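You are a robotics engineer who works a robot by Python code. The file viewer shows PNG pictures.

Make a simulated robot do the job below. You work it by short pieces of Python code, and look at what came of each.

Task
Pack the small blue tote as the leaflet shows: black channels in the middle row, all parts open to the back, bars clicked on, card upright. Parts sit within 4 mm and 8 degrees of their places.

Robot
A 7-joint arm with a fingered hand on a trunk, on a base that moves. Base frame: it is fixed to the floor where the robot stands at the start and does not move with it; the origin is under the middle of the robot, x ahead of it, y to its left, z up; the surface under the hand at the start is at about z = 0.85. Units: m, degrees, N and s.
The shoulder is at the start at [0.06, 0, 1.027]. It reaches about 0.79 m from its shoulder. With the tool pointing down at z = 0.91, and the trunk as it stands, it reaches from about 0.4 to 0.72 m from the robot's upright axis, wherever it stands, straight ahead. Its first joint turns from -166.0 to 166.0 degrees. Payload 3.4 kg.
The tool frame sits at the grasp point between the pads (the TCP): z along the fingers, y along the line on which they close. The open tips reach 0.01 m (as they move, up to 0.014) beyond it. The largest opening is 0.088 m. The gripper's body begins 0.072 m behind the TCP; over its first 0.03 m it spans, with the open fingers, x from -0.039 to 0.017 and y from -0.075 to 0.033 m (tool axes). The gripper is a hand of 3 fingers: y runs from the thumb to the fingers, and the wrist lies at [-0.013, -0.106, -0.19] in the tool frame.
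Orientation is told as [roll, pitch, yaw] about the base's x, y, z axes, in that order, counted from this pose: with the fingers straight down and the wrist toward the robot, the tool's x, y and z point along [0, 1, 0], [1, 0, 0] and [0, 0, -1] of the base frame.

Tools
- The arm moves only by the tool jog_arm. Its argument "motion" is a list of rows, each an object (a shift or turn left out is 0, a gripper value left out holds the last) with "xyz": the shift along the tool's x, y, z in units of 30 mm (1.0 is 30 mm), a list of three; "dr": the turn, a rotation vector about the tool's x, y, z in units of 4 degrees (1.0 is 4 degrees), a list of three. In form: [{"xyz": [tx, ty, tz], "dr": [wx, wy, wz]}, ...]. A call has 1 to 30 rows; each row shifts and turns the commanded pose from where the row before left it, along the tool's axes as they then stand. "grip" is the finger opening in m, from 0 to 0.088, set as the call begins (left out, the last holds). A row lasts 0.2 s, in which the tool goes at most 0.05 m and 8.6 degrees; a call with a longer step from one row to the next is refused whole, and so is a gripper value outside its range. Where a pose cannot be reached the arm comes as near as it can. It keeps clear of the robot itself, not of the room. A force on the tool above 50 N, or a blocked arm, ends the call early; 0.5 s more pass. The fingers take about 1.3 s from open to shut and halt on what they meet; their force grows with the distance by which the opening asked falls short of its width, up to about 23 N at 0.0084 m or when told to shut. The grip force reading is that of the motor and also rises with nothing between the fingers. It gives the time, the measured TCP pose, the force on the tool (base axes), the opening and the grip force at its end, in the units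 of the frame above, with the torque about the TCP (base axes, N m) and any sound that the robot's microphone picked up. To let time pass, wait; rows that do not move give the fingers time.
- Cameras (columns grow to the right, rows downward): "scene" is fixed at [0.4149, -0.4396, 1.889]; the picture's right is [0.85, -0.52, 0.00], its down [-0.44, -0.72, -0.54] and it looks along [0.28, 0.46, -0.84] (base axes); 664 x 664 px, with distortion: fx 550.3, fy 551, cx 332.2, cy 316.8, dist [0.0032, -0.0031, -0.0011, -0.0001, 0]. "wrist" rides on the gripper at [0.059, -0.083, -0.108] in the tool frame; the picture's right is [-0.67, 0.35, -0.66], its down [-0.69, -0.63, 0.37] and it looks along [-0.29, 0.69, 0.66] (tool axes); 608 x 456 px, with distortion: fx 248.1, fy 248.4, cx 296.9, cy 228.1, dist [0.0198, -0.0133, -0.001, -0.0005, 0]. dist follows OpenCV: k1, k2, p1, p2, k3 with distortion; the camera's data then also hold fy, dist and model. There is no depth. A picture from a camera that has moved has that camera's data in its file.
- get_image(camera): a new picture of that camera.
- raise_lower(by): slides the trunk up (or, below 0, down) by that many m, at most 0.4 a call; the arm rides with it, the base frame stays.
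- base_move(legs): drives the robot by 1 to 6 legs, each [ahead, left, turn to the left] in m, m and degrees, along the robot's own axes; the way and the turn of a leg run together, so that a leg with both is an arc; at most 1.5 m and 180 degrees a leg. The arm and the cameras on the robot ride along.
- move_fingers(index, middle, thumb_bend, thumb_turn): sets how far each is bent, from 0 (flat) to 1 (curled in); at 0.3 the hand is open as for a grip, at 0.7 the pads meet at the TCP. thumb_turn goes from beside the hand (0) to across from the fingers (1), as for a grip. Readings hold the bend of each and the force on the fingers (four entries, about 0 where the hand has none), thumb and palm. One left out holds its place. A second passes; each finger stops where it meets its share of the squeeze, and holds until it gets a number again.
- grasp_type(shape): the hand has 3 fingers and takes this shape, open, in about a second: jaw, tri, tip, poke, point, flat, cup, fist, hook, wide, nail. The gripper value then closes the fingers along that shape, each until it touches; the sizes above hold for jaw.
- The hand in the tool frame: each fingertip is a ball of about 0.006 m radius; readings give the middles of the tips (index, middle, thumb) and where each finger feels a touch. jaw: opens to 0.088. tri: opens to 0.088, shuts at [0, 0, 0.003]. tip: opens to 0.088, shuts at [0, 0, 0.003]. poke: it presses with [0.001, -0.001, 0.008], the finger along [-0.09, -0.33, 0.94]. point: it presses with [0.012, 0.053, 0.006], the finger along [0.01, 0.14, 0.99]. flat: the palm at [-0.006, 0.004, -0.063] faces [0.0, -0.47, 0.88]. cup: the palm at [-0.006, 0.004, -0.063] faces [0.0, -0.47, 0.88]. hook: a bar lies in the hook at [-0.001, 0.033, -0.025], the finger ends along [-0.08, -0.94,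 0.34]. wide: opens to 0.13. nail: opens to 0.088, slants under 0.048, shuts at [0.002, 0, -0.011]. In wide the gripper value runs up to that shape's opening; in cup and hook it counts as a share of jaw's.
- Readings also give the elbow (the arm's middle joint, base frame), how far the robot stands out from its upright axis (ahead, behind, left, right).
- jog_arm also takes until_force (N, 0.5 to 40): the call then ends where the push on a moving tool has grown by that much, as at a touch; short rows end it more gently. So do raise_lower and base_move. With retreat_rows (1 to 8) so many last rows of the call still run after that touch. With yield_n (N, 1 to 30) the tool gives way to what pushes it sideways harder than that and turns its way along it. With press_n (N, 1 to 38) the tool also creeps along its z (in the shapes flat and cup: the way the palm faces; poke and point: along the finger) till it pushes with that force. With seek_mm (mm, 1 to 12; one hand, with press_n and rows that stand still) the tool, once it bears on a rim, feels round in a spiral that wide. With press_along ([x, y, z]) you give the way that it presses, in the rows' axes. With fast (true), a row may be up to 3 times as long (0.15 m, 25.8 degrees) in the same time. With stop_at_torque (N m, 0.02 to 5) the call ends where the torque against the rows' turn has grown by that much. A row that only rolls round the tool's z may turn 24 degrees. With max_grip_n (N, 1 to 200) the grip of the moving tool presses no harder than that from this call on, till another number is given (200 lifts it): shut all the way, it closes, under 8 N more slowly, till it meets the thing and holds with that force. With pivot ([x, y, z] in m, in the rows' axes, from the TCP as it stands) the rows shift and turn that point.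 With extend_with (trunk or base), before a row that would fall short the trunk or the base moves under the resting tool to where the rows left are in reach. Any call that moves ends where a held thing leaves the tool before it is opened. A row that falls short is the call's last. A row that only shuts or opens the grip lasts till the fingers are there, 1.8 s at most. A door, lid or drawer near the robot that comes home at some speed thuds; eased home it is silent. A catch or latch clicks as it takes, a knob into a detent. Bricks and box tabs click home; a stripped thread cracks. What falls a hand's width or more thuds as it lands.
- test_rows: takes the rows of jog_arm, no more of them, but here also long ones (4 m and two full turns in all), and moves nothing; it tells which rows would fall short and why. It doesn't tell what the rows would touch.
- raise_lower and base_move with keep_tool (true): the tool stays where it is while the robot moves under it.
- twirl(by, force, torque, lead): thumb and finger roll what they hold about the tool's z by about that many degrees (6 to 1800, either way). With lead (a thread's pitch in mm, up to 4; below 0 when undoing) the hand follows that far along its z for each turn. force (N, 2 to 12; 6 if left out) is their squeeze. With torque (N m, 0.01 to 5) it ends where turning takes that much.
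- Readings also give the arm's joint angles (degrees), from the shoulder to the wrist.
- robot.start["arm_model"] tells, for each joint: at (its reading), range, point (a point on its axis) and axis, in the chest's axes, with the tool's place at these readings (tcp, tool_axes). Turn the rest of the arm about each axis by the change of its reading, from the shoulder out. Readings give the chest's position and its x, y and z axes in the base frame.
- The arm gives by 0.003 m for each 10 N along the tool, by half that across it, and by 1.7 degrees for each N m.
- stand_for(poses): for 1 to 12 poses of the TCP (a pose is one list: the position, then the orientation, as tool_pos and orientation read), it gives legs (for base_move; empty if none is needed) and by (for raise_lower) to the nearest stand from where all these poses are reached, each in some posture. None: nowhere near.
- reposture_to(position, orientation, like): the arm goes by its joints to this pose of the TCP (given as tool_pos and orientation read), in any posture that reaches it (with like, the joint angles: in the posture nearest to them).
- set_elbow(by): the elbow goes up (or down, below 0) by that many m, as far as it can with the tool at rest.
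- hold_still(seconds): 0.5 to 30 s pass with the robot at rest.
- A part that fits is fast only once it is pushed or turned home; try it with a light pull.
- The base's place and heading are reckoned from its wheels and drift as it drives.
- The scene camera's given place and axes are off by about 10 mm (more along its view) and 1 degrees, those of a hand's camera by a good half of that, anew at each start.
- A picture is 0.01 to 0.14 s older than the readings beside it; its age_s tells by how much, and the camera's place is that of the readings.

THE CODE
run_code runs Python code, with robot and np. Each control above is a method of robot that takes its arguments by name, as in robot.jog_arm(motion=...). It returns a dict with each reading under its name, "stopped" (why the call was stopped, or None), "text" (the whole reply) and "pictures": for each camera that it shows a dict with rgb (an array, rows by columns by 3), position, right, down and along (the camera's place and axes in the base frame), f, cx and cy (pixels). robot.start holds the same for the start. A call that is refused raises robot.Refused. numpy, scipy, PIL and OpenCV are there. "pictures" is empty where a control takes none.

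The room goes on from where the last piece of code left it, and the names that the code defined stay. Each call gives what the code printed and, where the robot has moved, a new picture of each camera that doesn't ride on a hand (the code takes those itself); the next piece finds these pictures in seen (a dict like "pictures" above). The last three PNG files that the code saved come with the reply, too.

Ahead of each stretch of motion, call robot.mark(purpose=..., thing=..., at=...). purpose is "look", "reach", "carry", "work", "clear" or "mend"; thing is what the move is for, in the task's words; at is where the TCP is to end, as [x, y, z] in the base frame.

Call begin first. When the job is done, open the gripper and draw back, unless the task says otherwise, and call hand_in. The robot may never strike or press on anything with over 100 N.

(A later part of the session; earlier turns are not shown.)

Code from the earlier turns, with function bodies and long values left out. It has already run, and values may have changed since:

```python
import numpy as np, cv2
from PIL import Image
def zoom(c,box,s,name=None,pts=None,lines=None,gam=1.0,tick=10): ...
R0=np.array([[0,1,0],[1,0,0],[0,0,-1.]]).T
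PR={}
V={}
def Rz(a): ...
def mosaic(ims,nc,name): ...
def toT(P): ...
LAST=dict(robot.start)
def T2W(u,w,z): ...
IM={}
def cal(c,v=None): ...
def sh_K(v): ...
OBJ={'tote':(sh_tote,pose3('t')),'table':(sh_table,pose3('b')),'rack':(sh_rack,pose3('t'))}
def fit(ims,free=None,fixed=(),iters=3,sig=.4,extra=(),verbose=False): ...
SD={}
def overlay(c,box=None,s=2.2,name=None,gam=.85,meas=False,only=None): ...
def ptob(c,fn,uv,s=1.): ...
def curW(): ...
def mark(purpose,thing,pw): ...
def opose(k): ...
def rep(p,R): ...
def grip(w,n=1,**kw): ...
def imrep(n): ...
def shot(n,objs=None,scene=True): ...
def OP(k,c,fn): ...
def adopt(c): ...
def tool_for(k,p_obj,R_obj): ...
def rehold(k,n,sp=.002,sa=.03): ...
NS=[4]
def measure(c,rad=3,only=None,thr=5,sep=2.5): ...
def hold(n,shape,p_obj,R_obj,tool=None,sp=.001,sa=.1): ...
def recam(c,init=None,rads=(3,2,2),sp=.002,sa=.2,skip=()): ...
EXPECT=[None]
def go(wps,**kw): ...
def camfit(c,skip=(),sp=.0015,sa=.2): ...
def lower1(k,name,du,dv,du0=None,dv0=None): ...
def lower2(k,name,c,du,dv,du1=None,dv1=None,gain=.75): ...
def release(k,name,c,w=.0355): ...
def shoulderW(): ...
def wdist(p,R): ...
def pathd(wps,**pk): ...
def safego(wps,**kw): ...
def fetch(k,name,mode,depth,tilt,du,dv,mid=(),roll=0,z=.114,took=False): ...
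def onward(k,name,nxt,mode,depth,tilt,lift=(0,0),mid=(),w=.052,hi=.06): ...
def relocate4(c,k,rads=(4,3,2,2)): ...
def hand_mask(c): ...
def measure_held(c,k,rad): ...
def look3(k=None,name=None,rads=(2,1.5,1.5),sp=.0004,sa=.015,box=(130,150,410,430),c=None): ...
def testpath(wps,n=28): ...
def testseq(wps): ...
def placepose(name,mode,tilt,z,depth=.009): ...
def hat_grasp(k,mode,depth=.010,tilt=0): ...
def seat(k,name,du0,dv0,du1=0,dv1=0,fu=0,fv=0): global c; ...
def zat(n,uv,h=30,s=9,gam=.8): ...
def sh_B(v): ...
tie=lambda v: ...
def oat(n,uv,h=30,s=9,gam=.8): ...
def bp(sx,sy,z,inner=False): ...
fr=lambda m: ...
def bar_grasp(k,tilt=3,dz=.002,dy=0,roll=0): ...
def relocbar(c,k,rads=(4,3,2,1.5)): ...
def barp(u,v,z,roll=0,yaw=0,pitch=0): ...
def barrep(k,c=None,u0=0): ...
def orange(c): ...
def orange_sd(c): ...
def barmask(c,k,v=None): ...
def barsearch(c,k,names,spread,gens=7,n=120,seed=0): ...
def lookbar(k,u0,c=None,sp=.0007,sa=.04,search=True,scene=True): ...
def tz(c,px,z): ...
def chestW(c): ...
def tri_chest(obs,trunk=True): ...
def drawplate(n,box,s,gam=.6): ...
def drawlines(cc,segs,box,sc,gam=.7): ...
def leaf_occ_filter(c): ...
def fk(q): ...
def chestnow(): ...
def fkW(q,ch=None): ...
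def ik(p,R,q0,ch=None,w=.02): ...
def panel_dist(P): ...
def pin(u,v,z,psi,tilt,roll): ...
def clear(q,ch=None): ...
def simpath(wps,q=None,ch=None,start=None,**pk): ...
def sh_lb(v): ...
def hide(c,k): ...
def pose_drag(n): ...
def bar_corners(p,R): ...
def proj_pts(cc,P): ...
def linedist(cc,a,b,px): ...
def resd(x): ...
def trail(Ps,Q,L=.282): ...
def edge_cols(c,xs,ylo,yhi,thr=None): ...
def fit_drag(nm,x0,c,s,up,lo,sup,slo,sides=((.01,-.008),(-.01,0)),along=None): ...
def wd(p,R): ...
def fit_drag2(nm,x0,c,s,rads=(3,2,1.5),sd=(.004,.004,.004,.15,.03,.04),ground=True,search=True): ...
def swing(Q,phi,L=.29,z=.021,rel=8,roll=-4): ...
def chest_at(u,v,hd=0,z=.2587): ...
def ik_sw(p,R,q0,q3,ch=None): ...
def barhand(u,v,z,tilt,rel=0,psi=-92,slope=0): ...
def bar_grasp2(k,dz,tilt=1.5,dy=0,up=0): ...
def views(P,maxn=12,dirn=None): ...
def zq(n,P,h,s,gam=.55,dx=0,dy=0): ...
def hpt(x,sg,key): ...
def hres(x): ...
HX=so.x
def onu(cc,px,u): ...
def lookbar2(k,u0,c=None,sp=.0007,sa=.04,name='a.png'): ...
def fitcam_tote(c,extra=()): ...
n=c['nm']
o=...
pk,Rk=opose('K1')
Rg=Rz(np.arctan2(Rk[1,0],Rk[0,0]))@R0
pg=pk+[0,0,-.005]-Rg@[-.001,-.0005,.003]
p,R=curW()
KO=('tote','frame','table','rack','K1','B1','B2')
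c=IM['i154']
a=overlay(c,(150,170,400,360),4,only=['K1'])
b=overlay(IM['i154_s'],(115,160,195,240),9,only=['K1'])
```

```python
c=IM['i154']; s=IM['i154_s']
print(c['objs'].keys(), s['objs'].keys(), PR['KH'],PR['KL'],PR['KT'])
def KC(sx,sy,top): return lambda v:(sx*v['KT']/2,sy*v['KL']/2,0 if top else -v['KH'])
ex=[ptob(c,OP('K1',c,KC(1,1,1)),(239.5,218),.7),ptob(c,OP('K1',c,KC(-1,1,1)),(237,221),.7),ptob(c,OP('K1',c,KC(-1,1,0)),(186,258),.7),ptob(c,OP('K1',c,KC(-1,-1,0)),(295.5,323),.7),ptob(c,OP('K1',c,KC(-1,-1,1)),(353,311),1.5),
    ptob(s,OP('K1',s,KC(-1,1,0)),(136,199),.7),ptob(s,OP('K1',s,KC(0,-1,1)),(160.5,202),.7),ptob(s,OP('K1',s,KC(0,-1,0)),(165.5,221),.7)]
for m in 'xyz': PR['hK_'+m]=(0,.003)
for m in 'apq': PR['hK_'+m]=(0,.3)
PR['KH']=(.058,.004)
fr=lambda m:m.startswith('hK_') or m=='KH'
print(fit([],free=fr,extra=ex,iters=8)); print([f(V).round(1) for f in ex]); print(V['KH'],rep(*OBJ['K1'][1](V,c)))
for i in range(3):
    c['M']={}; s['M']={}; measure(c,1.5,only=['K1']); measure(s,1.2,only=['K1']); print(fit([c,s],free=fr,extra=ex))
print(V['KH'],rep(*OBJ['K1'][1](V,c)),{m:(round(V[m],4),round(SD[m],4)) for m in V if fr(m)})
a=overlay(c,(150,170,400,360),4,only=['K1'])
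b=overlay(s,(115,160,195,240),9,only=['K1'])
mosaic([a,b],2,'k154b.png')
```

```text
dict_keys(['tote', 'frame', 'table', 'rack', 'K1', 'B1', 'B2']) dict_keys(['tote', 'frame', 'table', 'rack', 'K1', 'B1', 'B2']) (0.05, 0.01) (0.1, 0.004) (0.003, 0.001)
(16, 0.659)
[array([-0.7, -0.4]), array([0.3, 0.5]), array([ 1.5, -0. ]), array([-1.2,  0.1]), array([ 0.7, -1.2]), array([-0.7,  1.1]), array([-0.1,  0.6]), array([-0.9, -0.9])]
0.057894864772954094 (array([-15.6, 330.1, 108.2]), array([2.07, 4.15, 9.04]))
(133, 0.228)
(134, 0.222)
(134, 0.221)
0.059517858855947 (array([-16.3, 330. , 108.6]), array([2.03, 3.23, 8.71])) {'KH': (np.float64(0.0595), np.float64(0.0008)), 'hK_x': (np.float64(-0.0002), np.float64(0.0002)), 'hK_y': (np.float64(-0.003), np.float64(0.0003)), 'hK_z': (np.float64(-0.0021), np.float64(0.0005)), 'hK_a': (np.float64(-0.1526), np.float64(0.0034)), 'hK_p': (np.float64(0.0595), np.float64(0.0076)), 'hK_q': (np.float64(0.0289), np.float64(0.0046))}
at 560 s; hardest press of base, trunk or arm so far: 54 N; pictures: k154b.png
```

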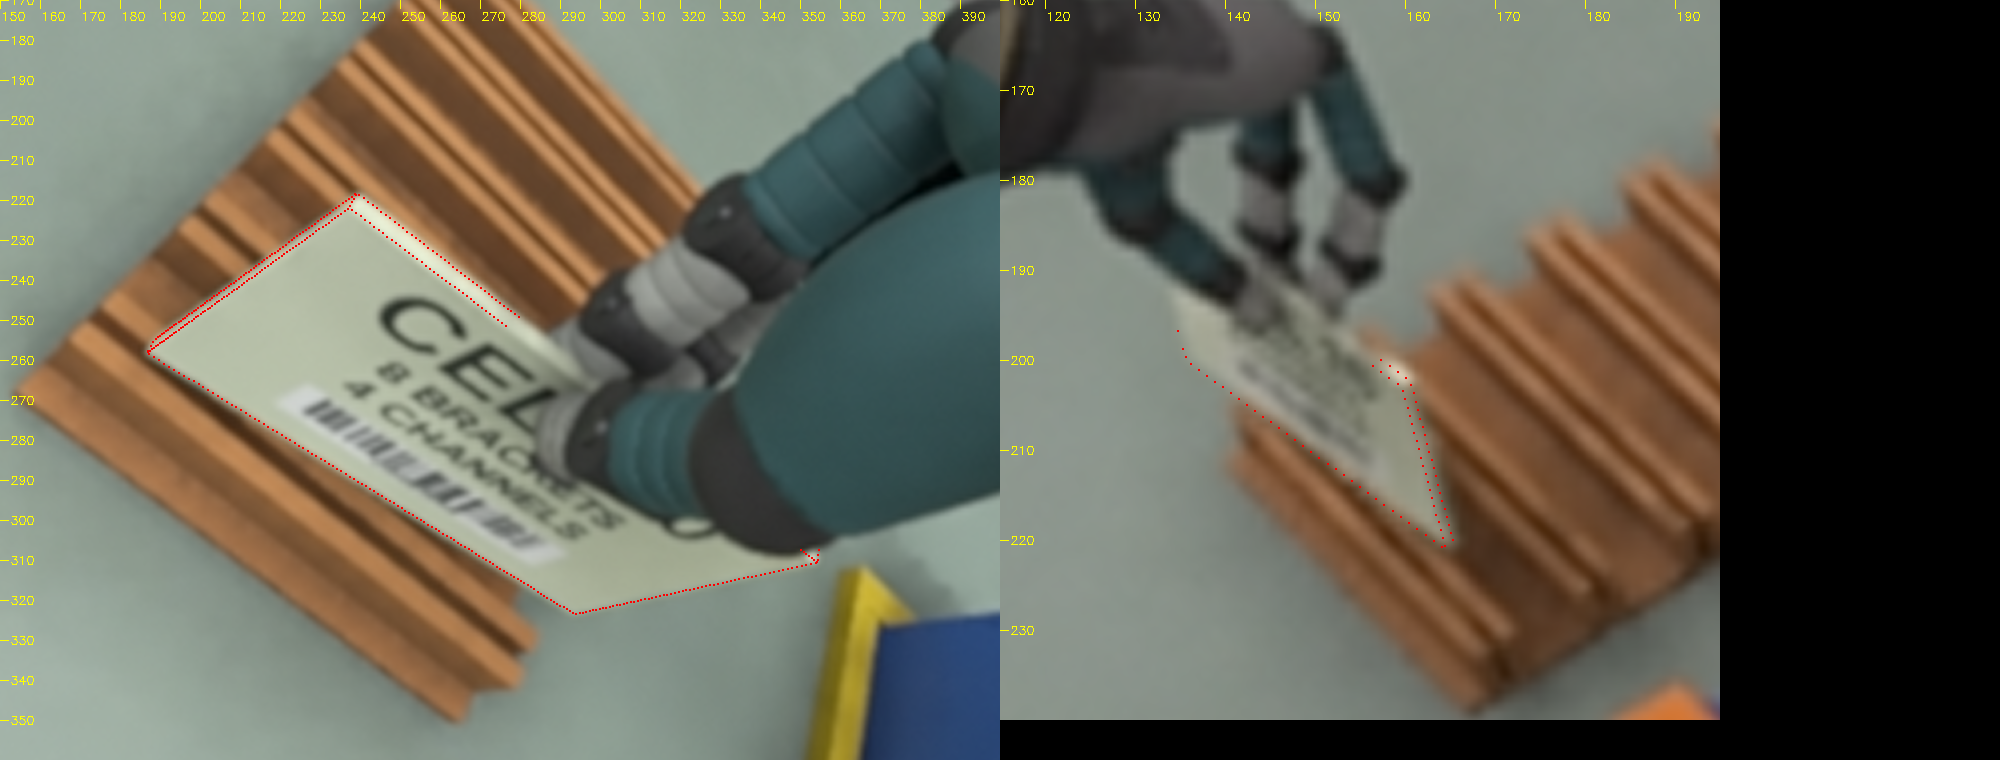

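```python
V['KH']=.0598; PR['KH']=(.06,.0004)
rehold('K1','hK2_')
def kp(ub,v,zb,roll=0,yaw=0,pitch=0):
    """card pose from its bottom centre"""
    p,R=barp(ub,v,zb,roll,yaw,pitch); return p+R@[0,0,V['KH']],R
wpsK=[tool_for('K1',*kp(-.06,.29,.07,1,5,1)),tool_for('K1',*kp(-.102,.21,.082,0,1,-1)),tool_for('K1',*kp(-.100,.05,.080,0,0,-2.5)),tool_for('K1',*kp(-.086,.0002,.074,0,0,-3))]
for p,R in wpsK: print(rep(p,R@R0.T), wd(p,R))
```

```text
(array([-56.7, 290.1, 127.2]), array([-0.74, -2.73, -4.14])) 0.4388592572738946
(array([-100.7,  210.9,  139.2]), array([-1.41, -4.86, -8.09])) 0.36826014336936097
(array([-100.2,   50.8,  137.2]), array([-1.18, -6.34, -9.11])) 0.3462120623786077
(array([-86.7,   1. , 131.2]), array([-1.1 , -6.84, -9.12])) 0.36581671188494397
at 560 s; hardest press of base, trunk or arm so far: 54 N; pictures: none, as the robot has not moved
```

```python
simpath(wpsK,vmax=.024,wmax=4,acc=.006)
mark('carry','card',wpsK[-1][0])
r=safego(wpsK,vmax=.024,wmax=4,acc=.006)
print(r['text'][:1500])
n='i%d'%NS[0]; NS[0]+=1
rehold('K1','h'+n+'_')
c=shot(n,objs={k:OBJ[k] for k in KO}); fitcam_tote(c); adopt(c); EXPECT[0]=None
print(rep(*OBJ['K1'][1](V,c)))
overlay(c,None,2.4,name=n+'_o.png',only=['K1','tote']);
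```

```text
20 rows {'fore': 502, 'wrist': 492, 'hand': 399, 'cam': 487, 'err': 0} wrist 0.345..0.492 [ 29.  19.  16. 115. -28.   3.  21.]
   wrist distance 0.345..0.492
t 565.2 pos [0.5254, 0.2147, 0.9824] ori [-0.9, -6.6, 2.0] F [-0.4, 0.1, -0.6] T [-0.01, -0.01, 0.02] w 0.0 gf 9.8 q [27.6, 19.1, 14.9, 114.3, -21.0, 3.8, 14.1]  
   {'touch': [[0.005, -0.0024, 0.0029], [-0.0084, 0.0004, 0.0024], [0.0006, -0.0045, 0.0031]], "joints allow a turn about the tool's z of": [0.0, 0.0], 'hardest press of base, trunk or arm so far': '54 N', 'stops so far': 1}
   rows 20 err mm [2.5 0.8 2.3] deg [0.19 0.24 0.06] T-frame [-84.1   1.3 133.6]
time_s: 565.2
tool_pos: [0.5254, 0.2147, 0.9824]
orientation: [-0.9, -6.6, 2.0]
force: [-0.4, 0.1, -0.6]
ft_torque: [-0.01, -0.01, 0.02]
gripper_width: 0.0
grip_force: 9.8
shape: jaw
bend: [0.7, 0.71, 0.68, 1.0]
finger forces: [6.4, 2.6, 0.0, 0.1, 9.0, 0.0]
fingertips: [[0.0051, 0.0023, 0.0034], [-0.0095, 0.0045, 0.003], [0.0011, -0.0074, 0.0021]]
touch: [[0.005, -0.0024, 0.0029], [-0.0084, 0.0004, 0.0024], [0.0006, -0.0045, 0.0031]]
joint angles: [27.6, 19.1, 14.9, 114.3, -21.0, 3.8, 14.1]
elbow: [0.1502, 0.1977, 1.3443]
joints allow a turn about the tool's z of: [0.0, 0.0]
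trunk travel left (down, up): [-0.581, 0.009]
robot x, y, heading: [-0.0257, 0.2102, 11.1]
stands out: [0.576, 0.277, 0.264, 0.263]
chest position: [-0.0261, 0.2076, 1.1092]
chest axes: [[0.9808, 0.1951, 0.0002], [-0.1951, 0.9808, -0.0004], [-0.0003, 0.0003, 1.0]]
hardest press of base, trunk or arm so far: 54 N
stops so far: 1
372 i155 dt [0.01 0.89 0.22] dr [-0.    0.1  -0.21]
(array([-86.7,   1.3, 135.5]), array([ 0.26, -2.76, -0.21]))
at 565 s; hardest press of base, trunk or arm so far: 54 N; pictures: scene, i155_o.png
```

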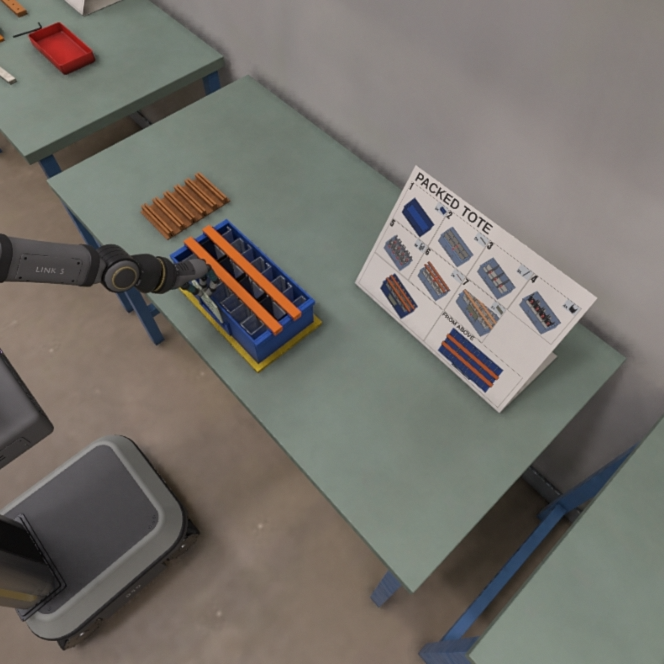

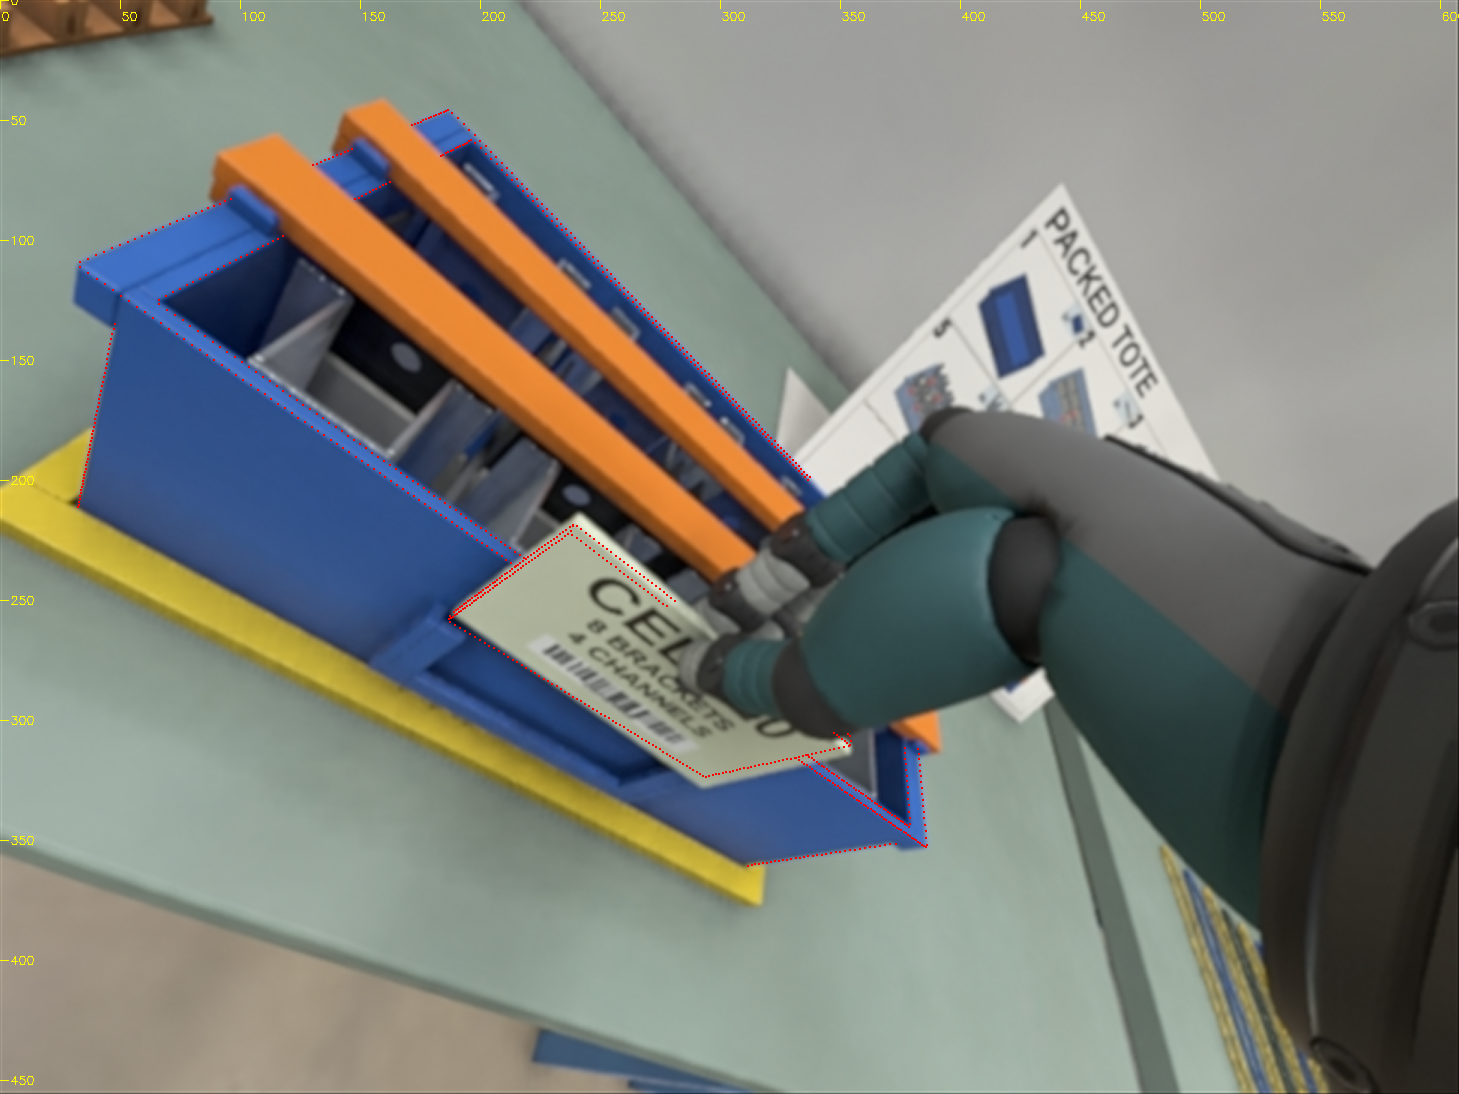

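```python
def kfit(c,rads=(5,3,2,1.5,1.5),ex=(),sp=.0015,sa=.1):
    n=c['nm']; s=IM[n+'_s']; fr=lambda m:m.startswith('h'+n+'_')
    for m in 'xyz': PR['h'+n+'_'+m]=(0,sp)
    for m in 'apq': PR['h'+n+'_'+m]=(0,sa)
    if ex: fit([],free=fr,extra=ex,iters=6)
    for i,rad in enumerate(rads):
        c['M'].pop('K1',None); measure(c,rad,only=['K1']); ims=[c]
        if i>=2: s['M']={}; measure(s,1.2,only=['K1']); ims.append(s)
        o=fit(ims,free=fr,extra=ex)
    krep(c); return o
def krep(c):
    p,R=c['objs']['K1'][1](V,c); print('card',*rep(p,R))
    for nm,q in (('top L',(0,.05,0)),('top R',(0,-.05,0)),('bot L',(0,.05,-V['KH'])),('bot R',(0,-.05,-V['KH']))): print('  ',nm,(toT(p+R@np.array(q))[0]*1000).round(1))
def hsegs():
    S=[]
    for sg in (1,-1):
        P={k:T2W(*hpt(HX,sg,k)) for k in ('ow','iw','of','if','lbo','lbi','lfi','bot')}
        for a,b in (('ow','of'),('of','lfi'),('lfi','lbi'),('lbi','lbo'),('lbo','iw'),('iw','ow'),('of','bot')): S.append([P[a],P[b]])
    return S
def ksegs(c):
    p,R=c['objs']['K1'][1](V,c); f=lambda sx,sy,t:p+R@np.array(KC(sx,sy,t)(V))
    return [[f(-1,1,1),f(-1,1,0),f(-1,-1,0),f(-1,-1,1),f(-1,1,1)],[f(-1,1,1),f(1,1,1),f(1,-1,1),f(-1,-1,1)]]
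def kshow(c,box=(140,190,380,350),sc=6,sbox=(175,260,245,340)):
    n=c['nm']; s=IM[n+'_s']
    a=zoom(cal(c),box,sc,gam=.75); b=zoom(cal(c),box,sc,gam=.75,lines=hsegs()+ksegs(c))
    d=zoom(cal(s),sbox,10,gam=.75); e=zoom(cal(s),sbox,10,gam=.75,lines=hsegs()+ksegs(c))
    Image.fromarray(a).save(n+'_ka.png'); Image.fromarray(b).save(n+'_kb.png'); mosaic([d,e],2,n+'_ks.png')
print(kfit(c)); kshow(c)
```

```text
card [-86.3   1.5 135.1] [ 0.1  -2.01 -3.93]
   top L [-82.9  51.4 135.2]
   top R [-89.7 -48.4 135.1]
   bot L [-80.8  51.4  75.5]
   bot R [-87.6 -48.4  75.3]
(415, 0.167)
at 565 s; hardest press of base, trunk or arm so far: 54 N; pictures: i155_ka.png, i155_kb.png, i155_ks.png
```

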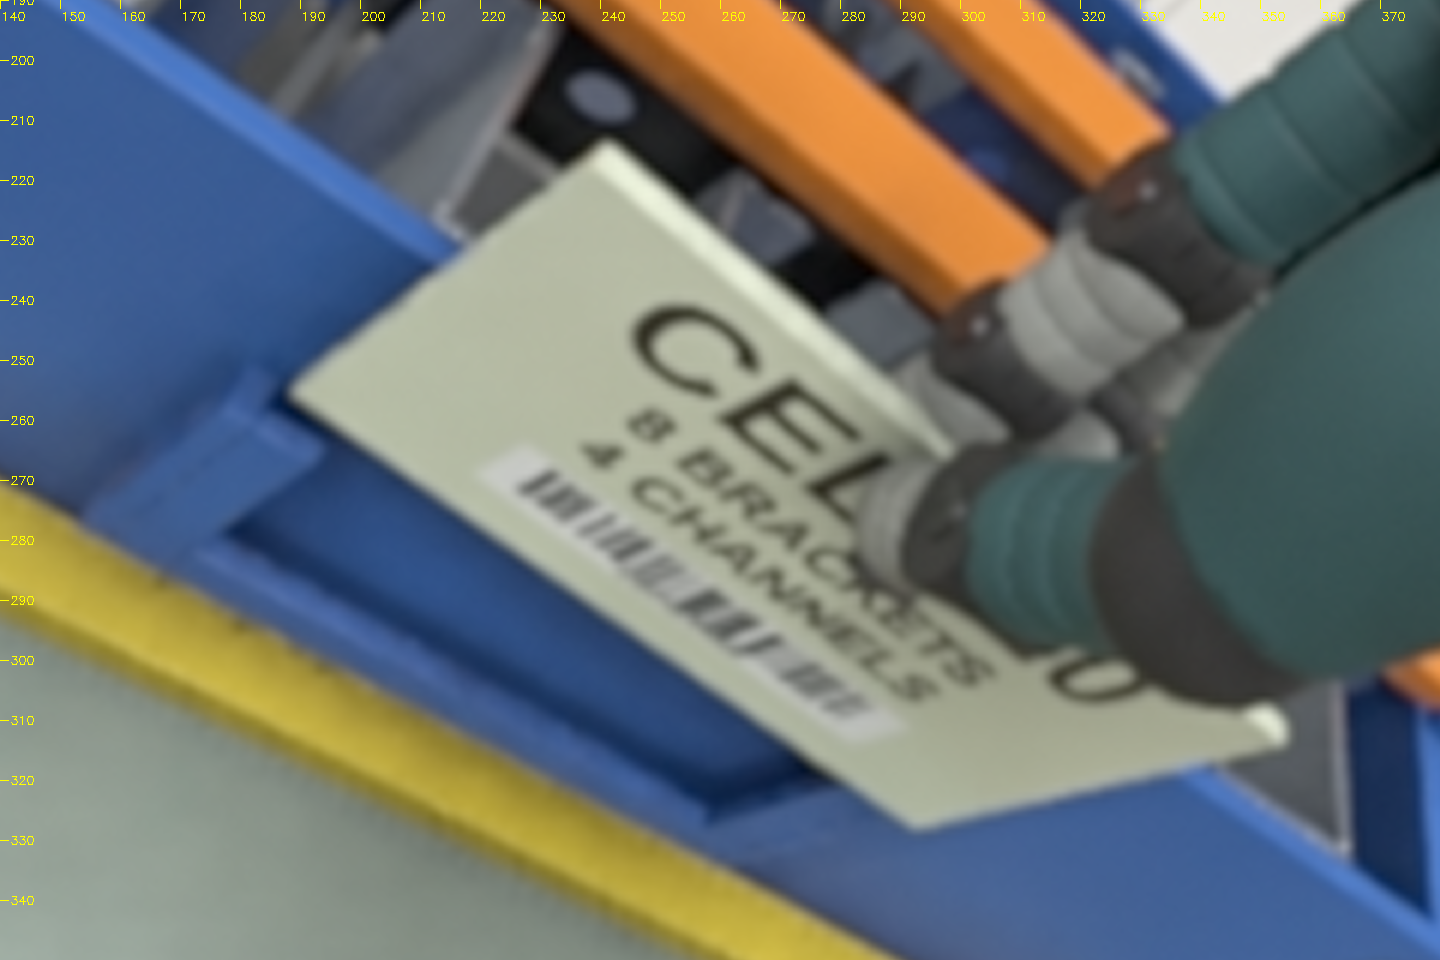

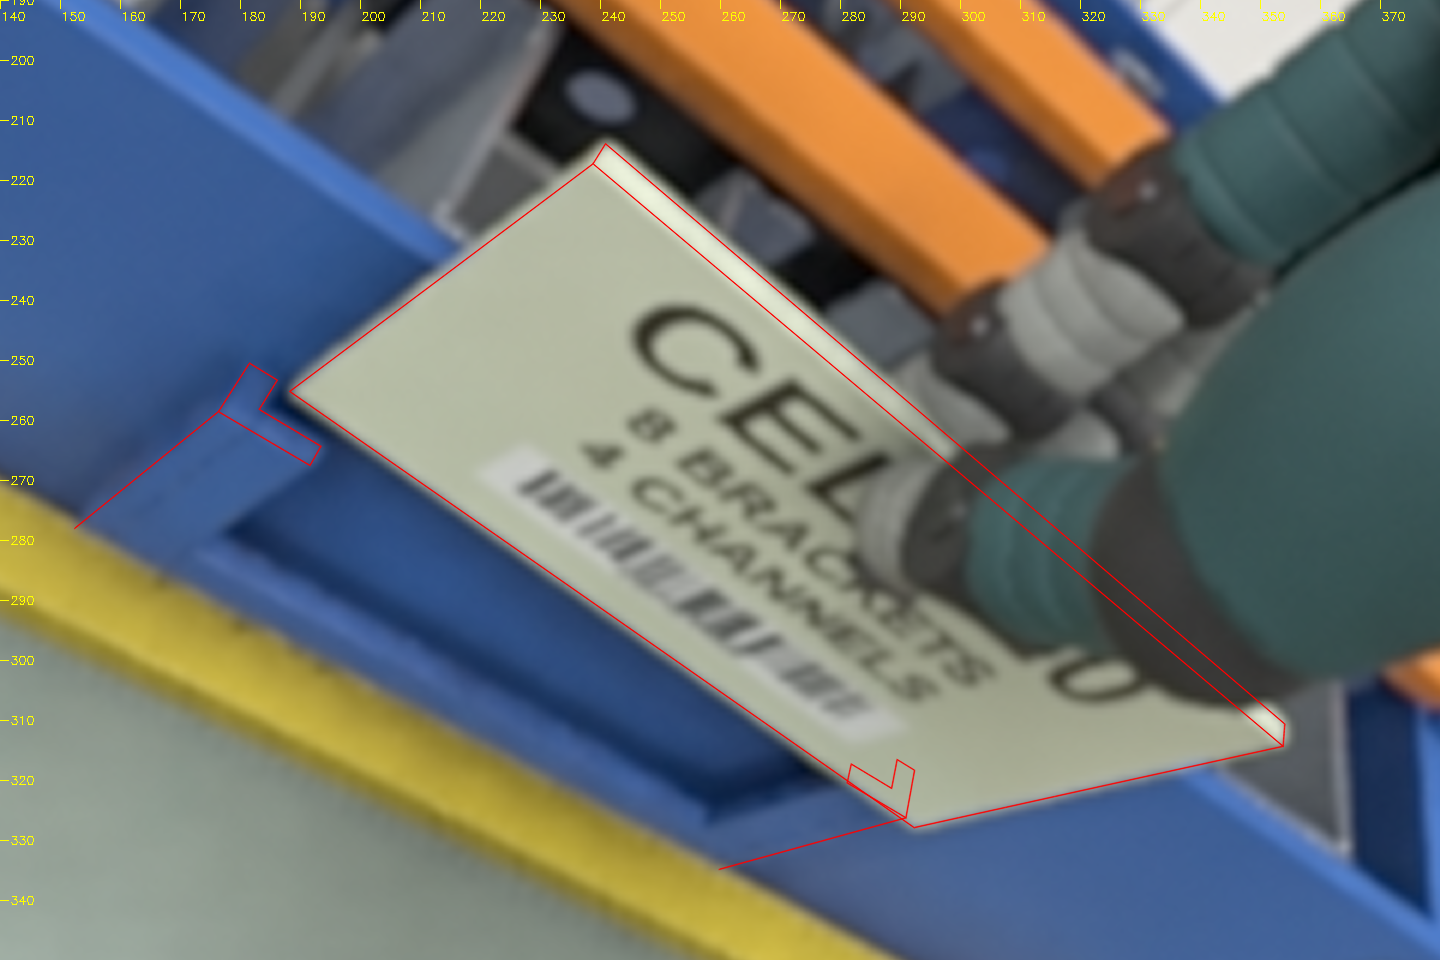

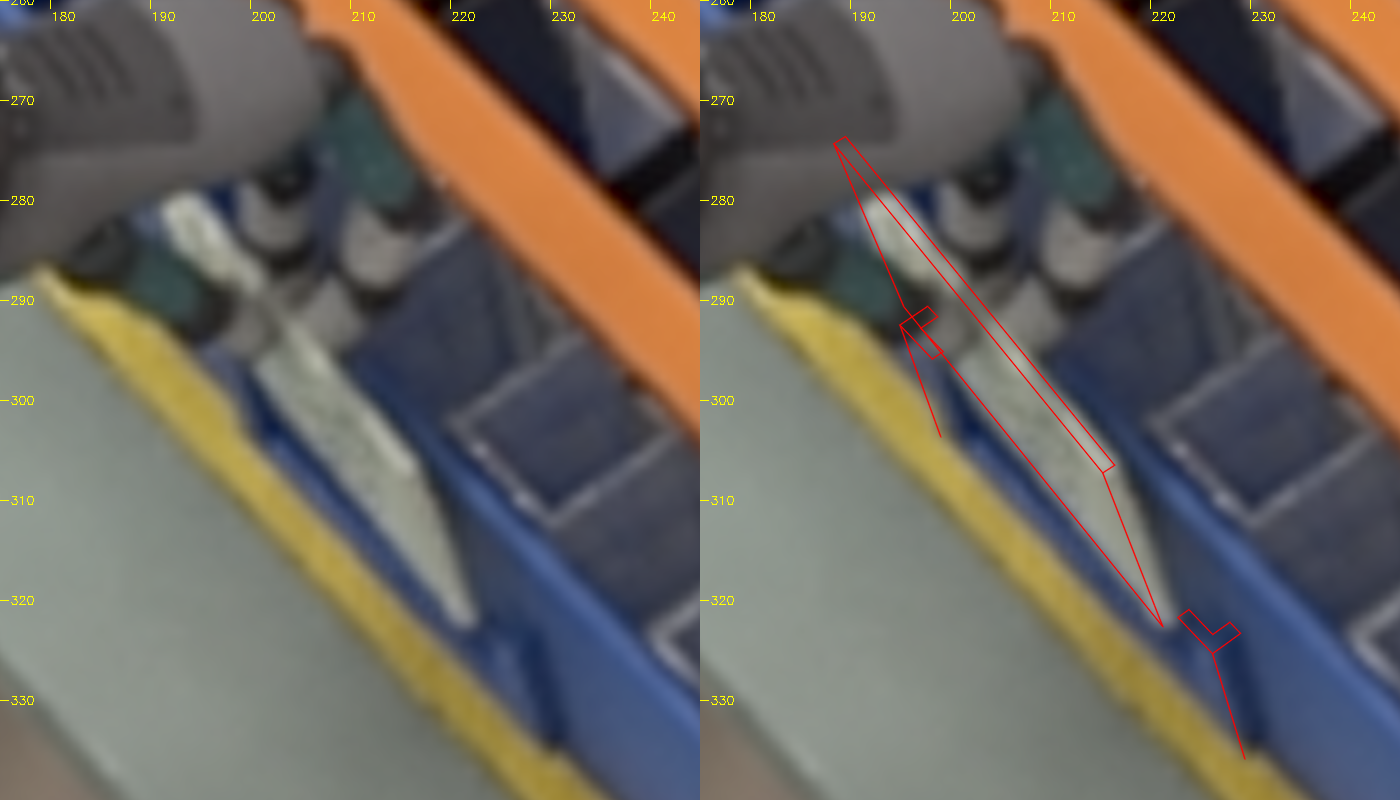

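```python
def knext():
    n='i%d'%NS[0]; NS[0]+=1
    rehold('K1','h'+n+'_')
    c=shot(n,objs={k:OBJ[k] for k in KO}); fitcam_tote(c); adopt(c); EXPECT[0]=None
    kfit(c); kshow(c); return c
w=[tool_for('K1',*kp(-.0772,.0002,.0695,0,0,-3.5))]
mark('carry','card',w[-1][0])
r=safego(w,vmax=.004,wmax=1.2,acc=.002,kw=dict(until_force=3))
print(r['stopped'],r['force'],r['fingertips'])
c=knext()
```

```text
wrist distance 0.369..0.370
t 566.8 pos [0.5301, 0.2145, 0.9739] ori [-1.2, -8.3, 6.1] F [0.2, -0.5, 0.2] T [0.04, 0.05, -0.01] w 0.0 gf 9.9 q [36.7, 21.9, 23.6, 114.5, -22.9, 0.6, 9.5]  
   {'touch': [[0.0051, -0.002, 0.0031], [-0.0081, 0.0001, 0.0032], [0.0006, -0.0035, 0.0032]], "joints allow a turn about the tool's z of": [0.0, -140.0], 'hardest press of base, trunk or arm so far': '54 N', 'stops so far': 1}
   rows 6 err mm [-0.5 -0.9 -2. ] deg [-0.33 -0.29  0.38] T-frame [-79.5   0.2 125.1]
None [0.2, -0.5, 0.2] [[0.0051, 0.0023, 0.0034], [-0.0095, 0.0045, 0.003], [0.0011, -0.0074, 0.0021]]
382 i156 dt [-0.57  1.05 -0.16] dr [ 0.07  0.12 -0.13]
card [-82.5  -0.2 126.9] [-0.12 -3.58  0.03]
   top L [-82.5  49.8 126.8]
   top R [-82.5 -50.2 127. ]
   bot L [-78.8  49.7  67.1]
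   bot R [-78.7 -50.3  67.3]
at 567 s; hardest press of base, trunk or arm so far: 54 N; pictures: scene, i156_ka.png, i156_kb.png, i156_ks.png
```

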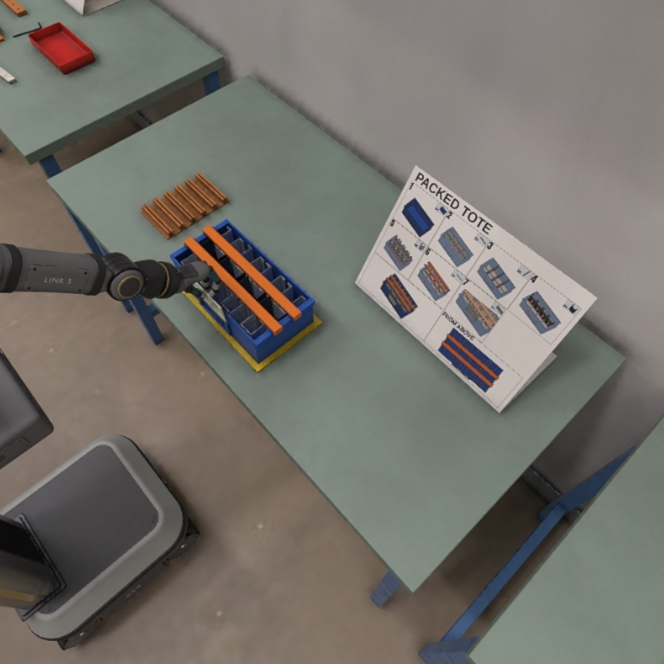

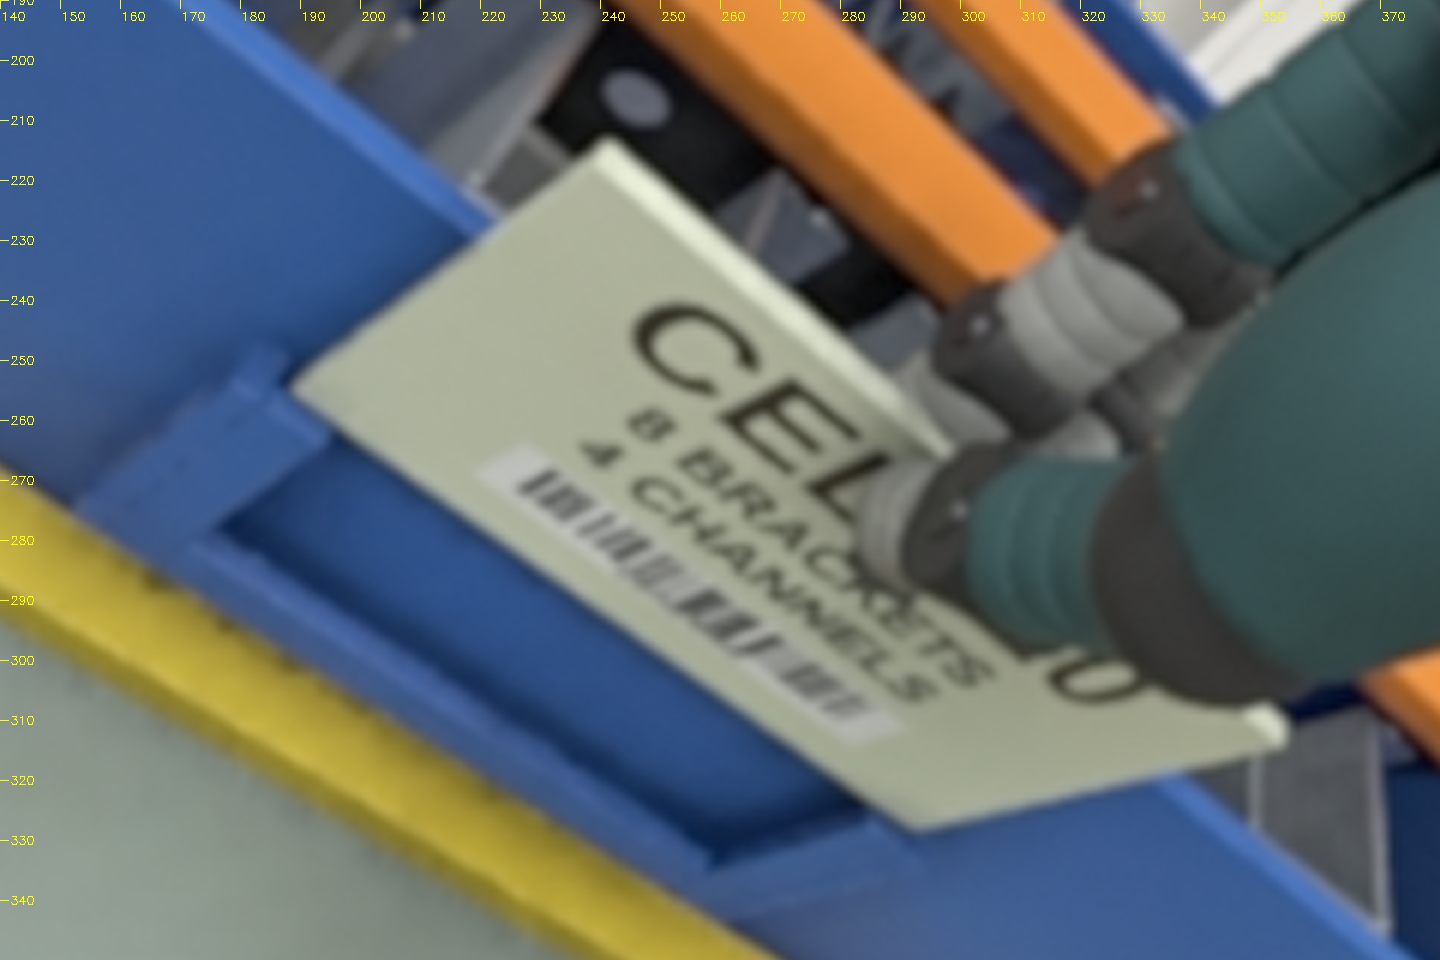

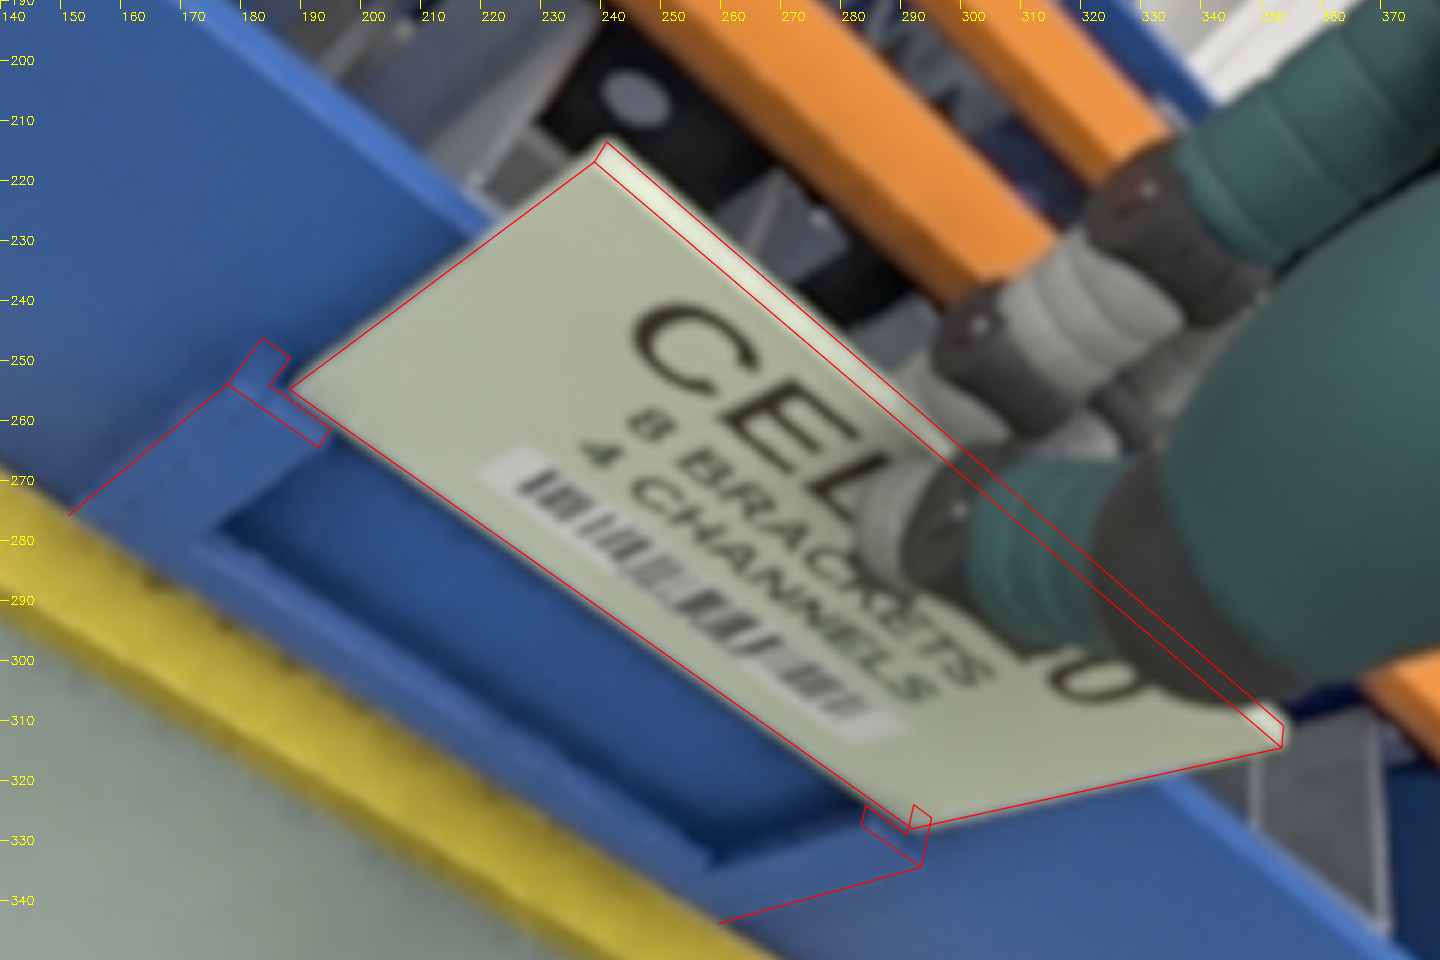

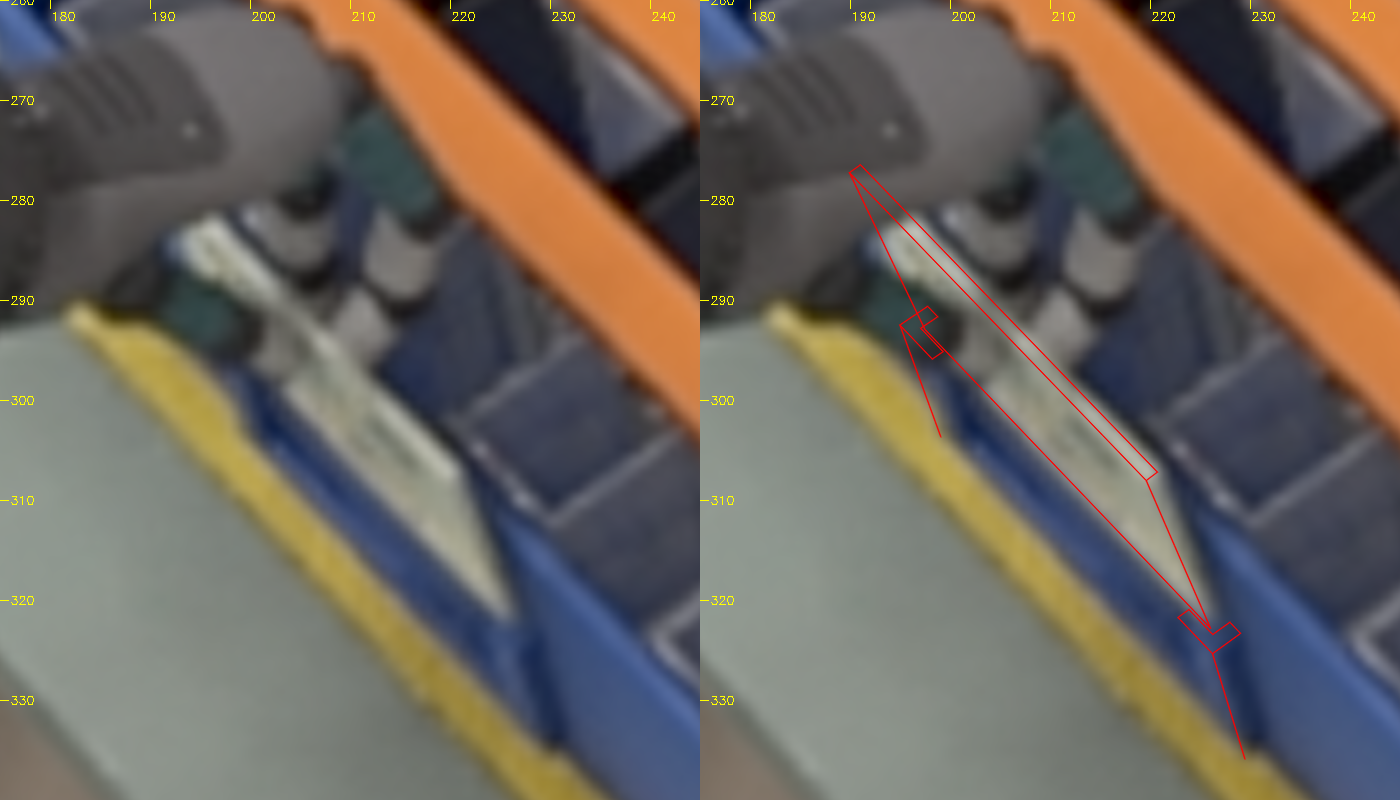

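```python
w=[tool_for('K1',*kp(-.0775,.0001,.0668,0,0,-3.5)),tool_for('K1',*kp(-.0775,.0001,.061,0,0,-3.2)),tool_for('K1',*kp(-.0778,.0001,.0555,0,0,-2.5))]
mark('carry','card',w[-1][0])
r=safego(w,vmax=.002,wmax=.8,acc=.001,kw=dict(until_force=2))
print(r['stopped'],r['force'],r['fingertips'])
c=knext()
```

```text
wrist distance 0.369..0.372
t 568.8 pos [0.5313, 0.2164, 0.9616] ori [-1.0, -7.2, 6.1] F [-0.2, 0.7, -0.4] T [0.02, -0.03, 0.01] w 0.0 gf 10.4 q [34.0, 24.0, 21.0, 113.3, -22.9, 0.6, 9.7]  
   {'touch': [[0.0052, -0.0018, 0.0027], [-0.0079, -0.0002, 0.0032], [0.0011, -0.004, 0.0031]], "joints allow a turn about the tool's z of": [0.0, -140.0], 'hardest press of base, trunk or arm so far': '54 N', 'stops so far': 1}
   rows 9 err mm [ 0.3  1.1 -0.4] deg [ 0.09 -0.08  0.22] T-frame [-78.    1.9 112.8]
None [-0.2, 0.7, -0.4] [[0.0051, 0.0023, 0.0034], [-0.0095, 0.0045, 0.003], [0.0011, -0.0074, 0.0021]]
408 i157 dt [-0.13  0.67 -0.12] dr [ 0.06  0.15 -0.14]
card [-80.1   0.8 114.9] [ 0.31 -2.12  0.17]
   top L [-80.2  50.8 115.2]
   top R [-79.9 -49.2 114.6]
   bot L [-78.   51.1  55.4]
   bot R [-77.7 -48.9  54.9]
at 569 s; hardest press of base, trunk or arm so far: 54 N; pictures: scene, i157_ka.png, i157_kb.png, i157_ks.png
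```

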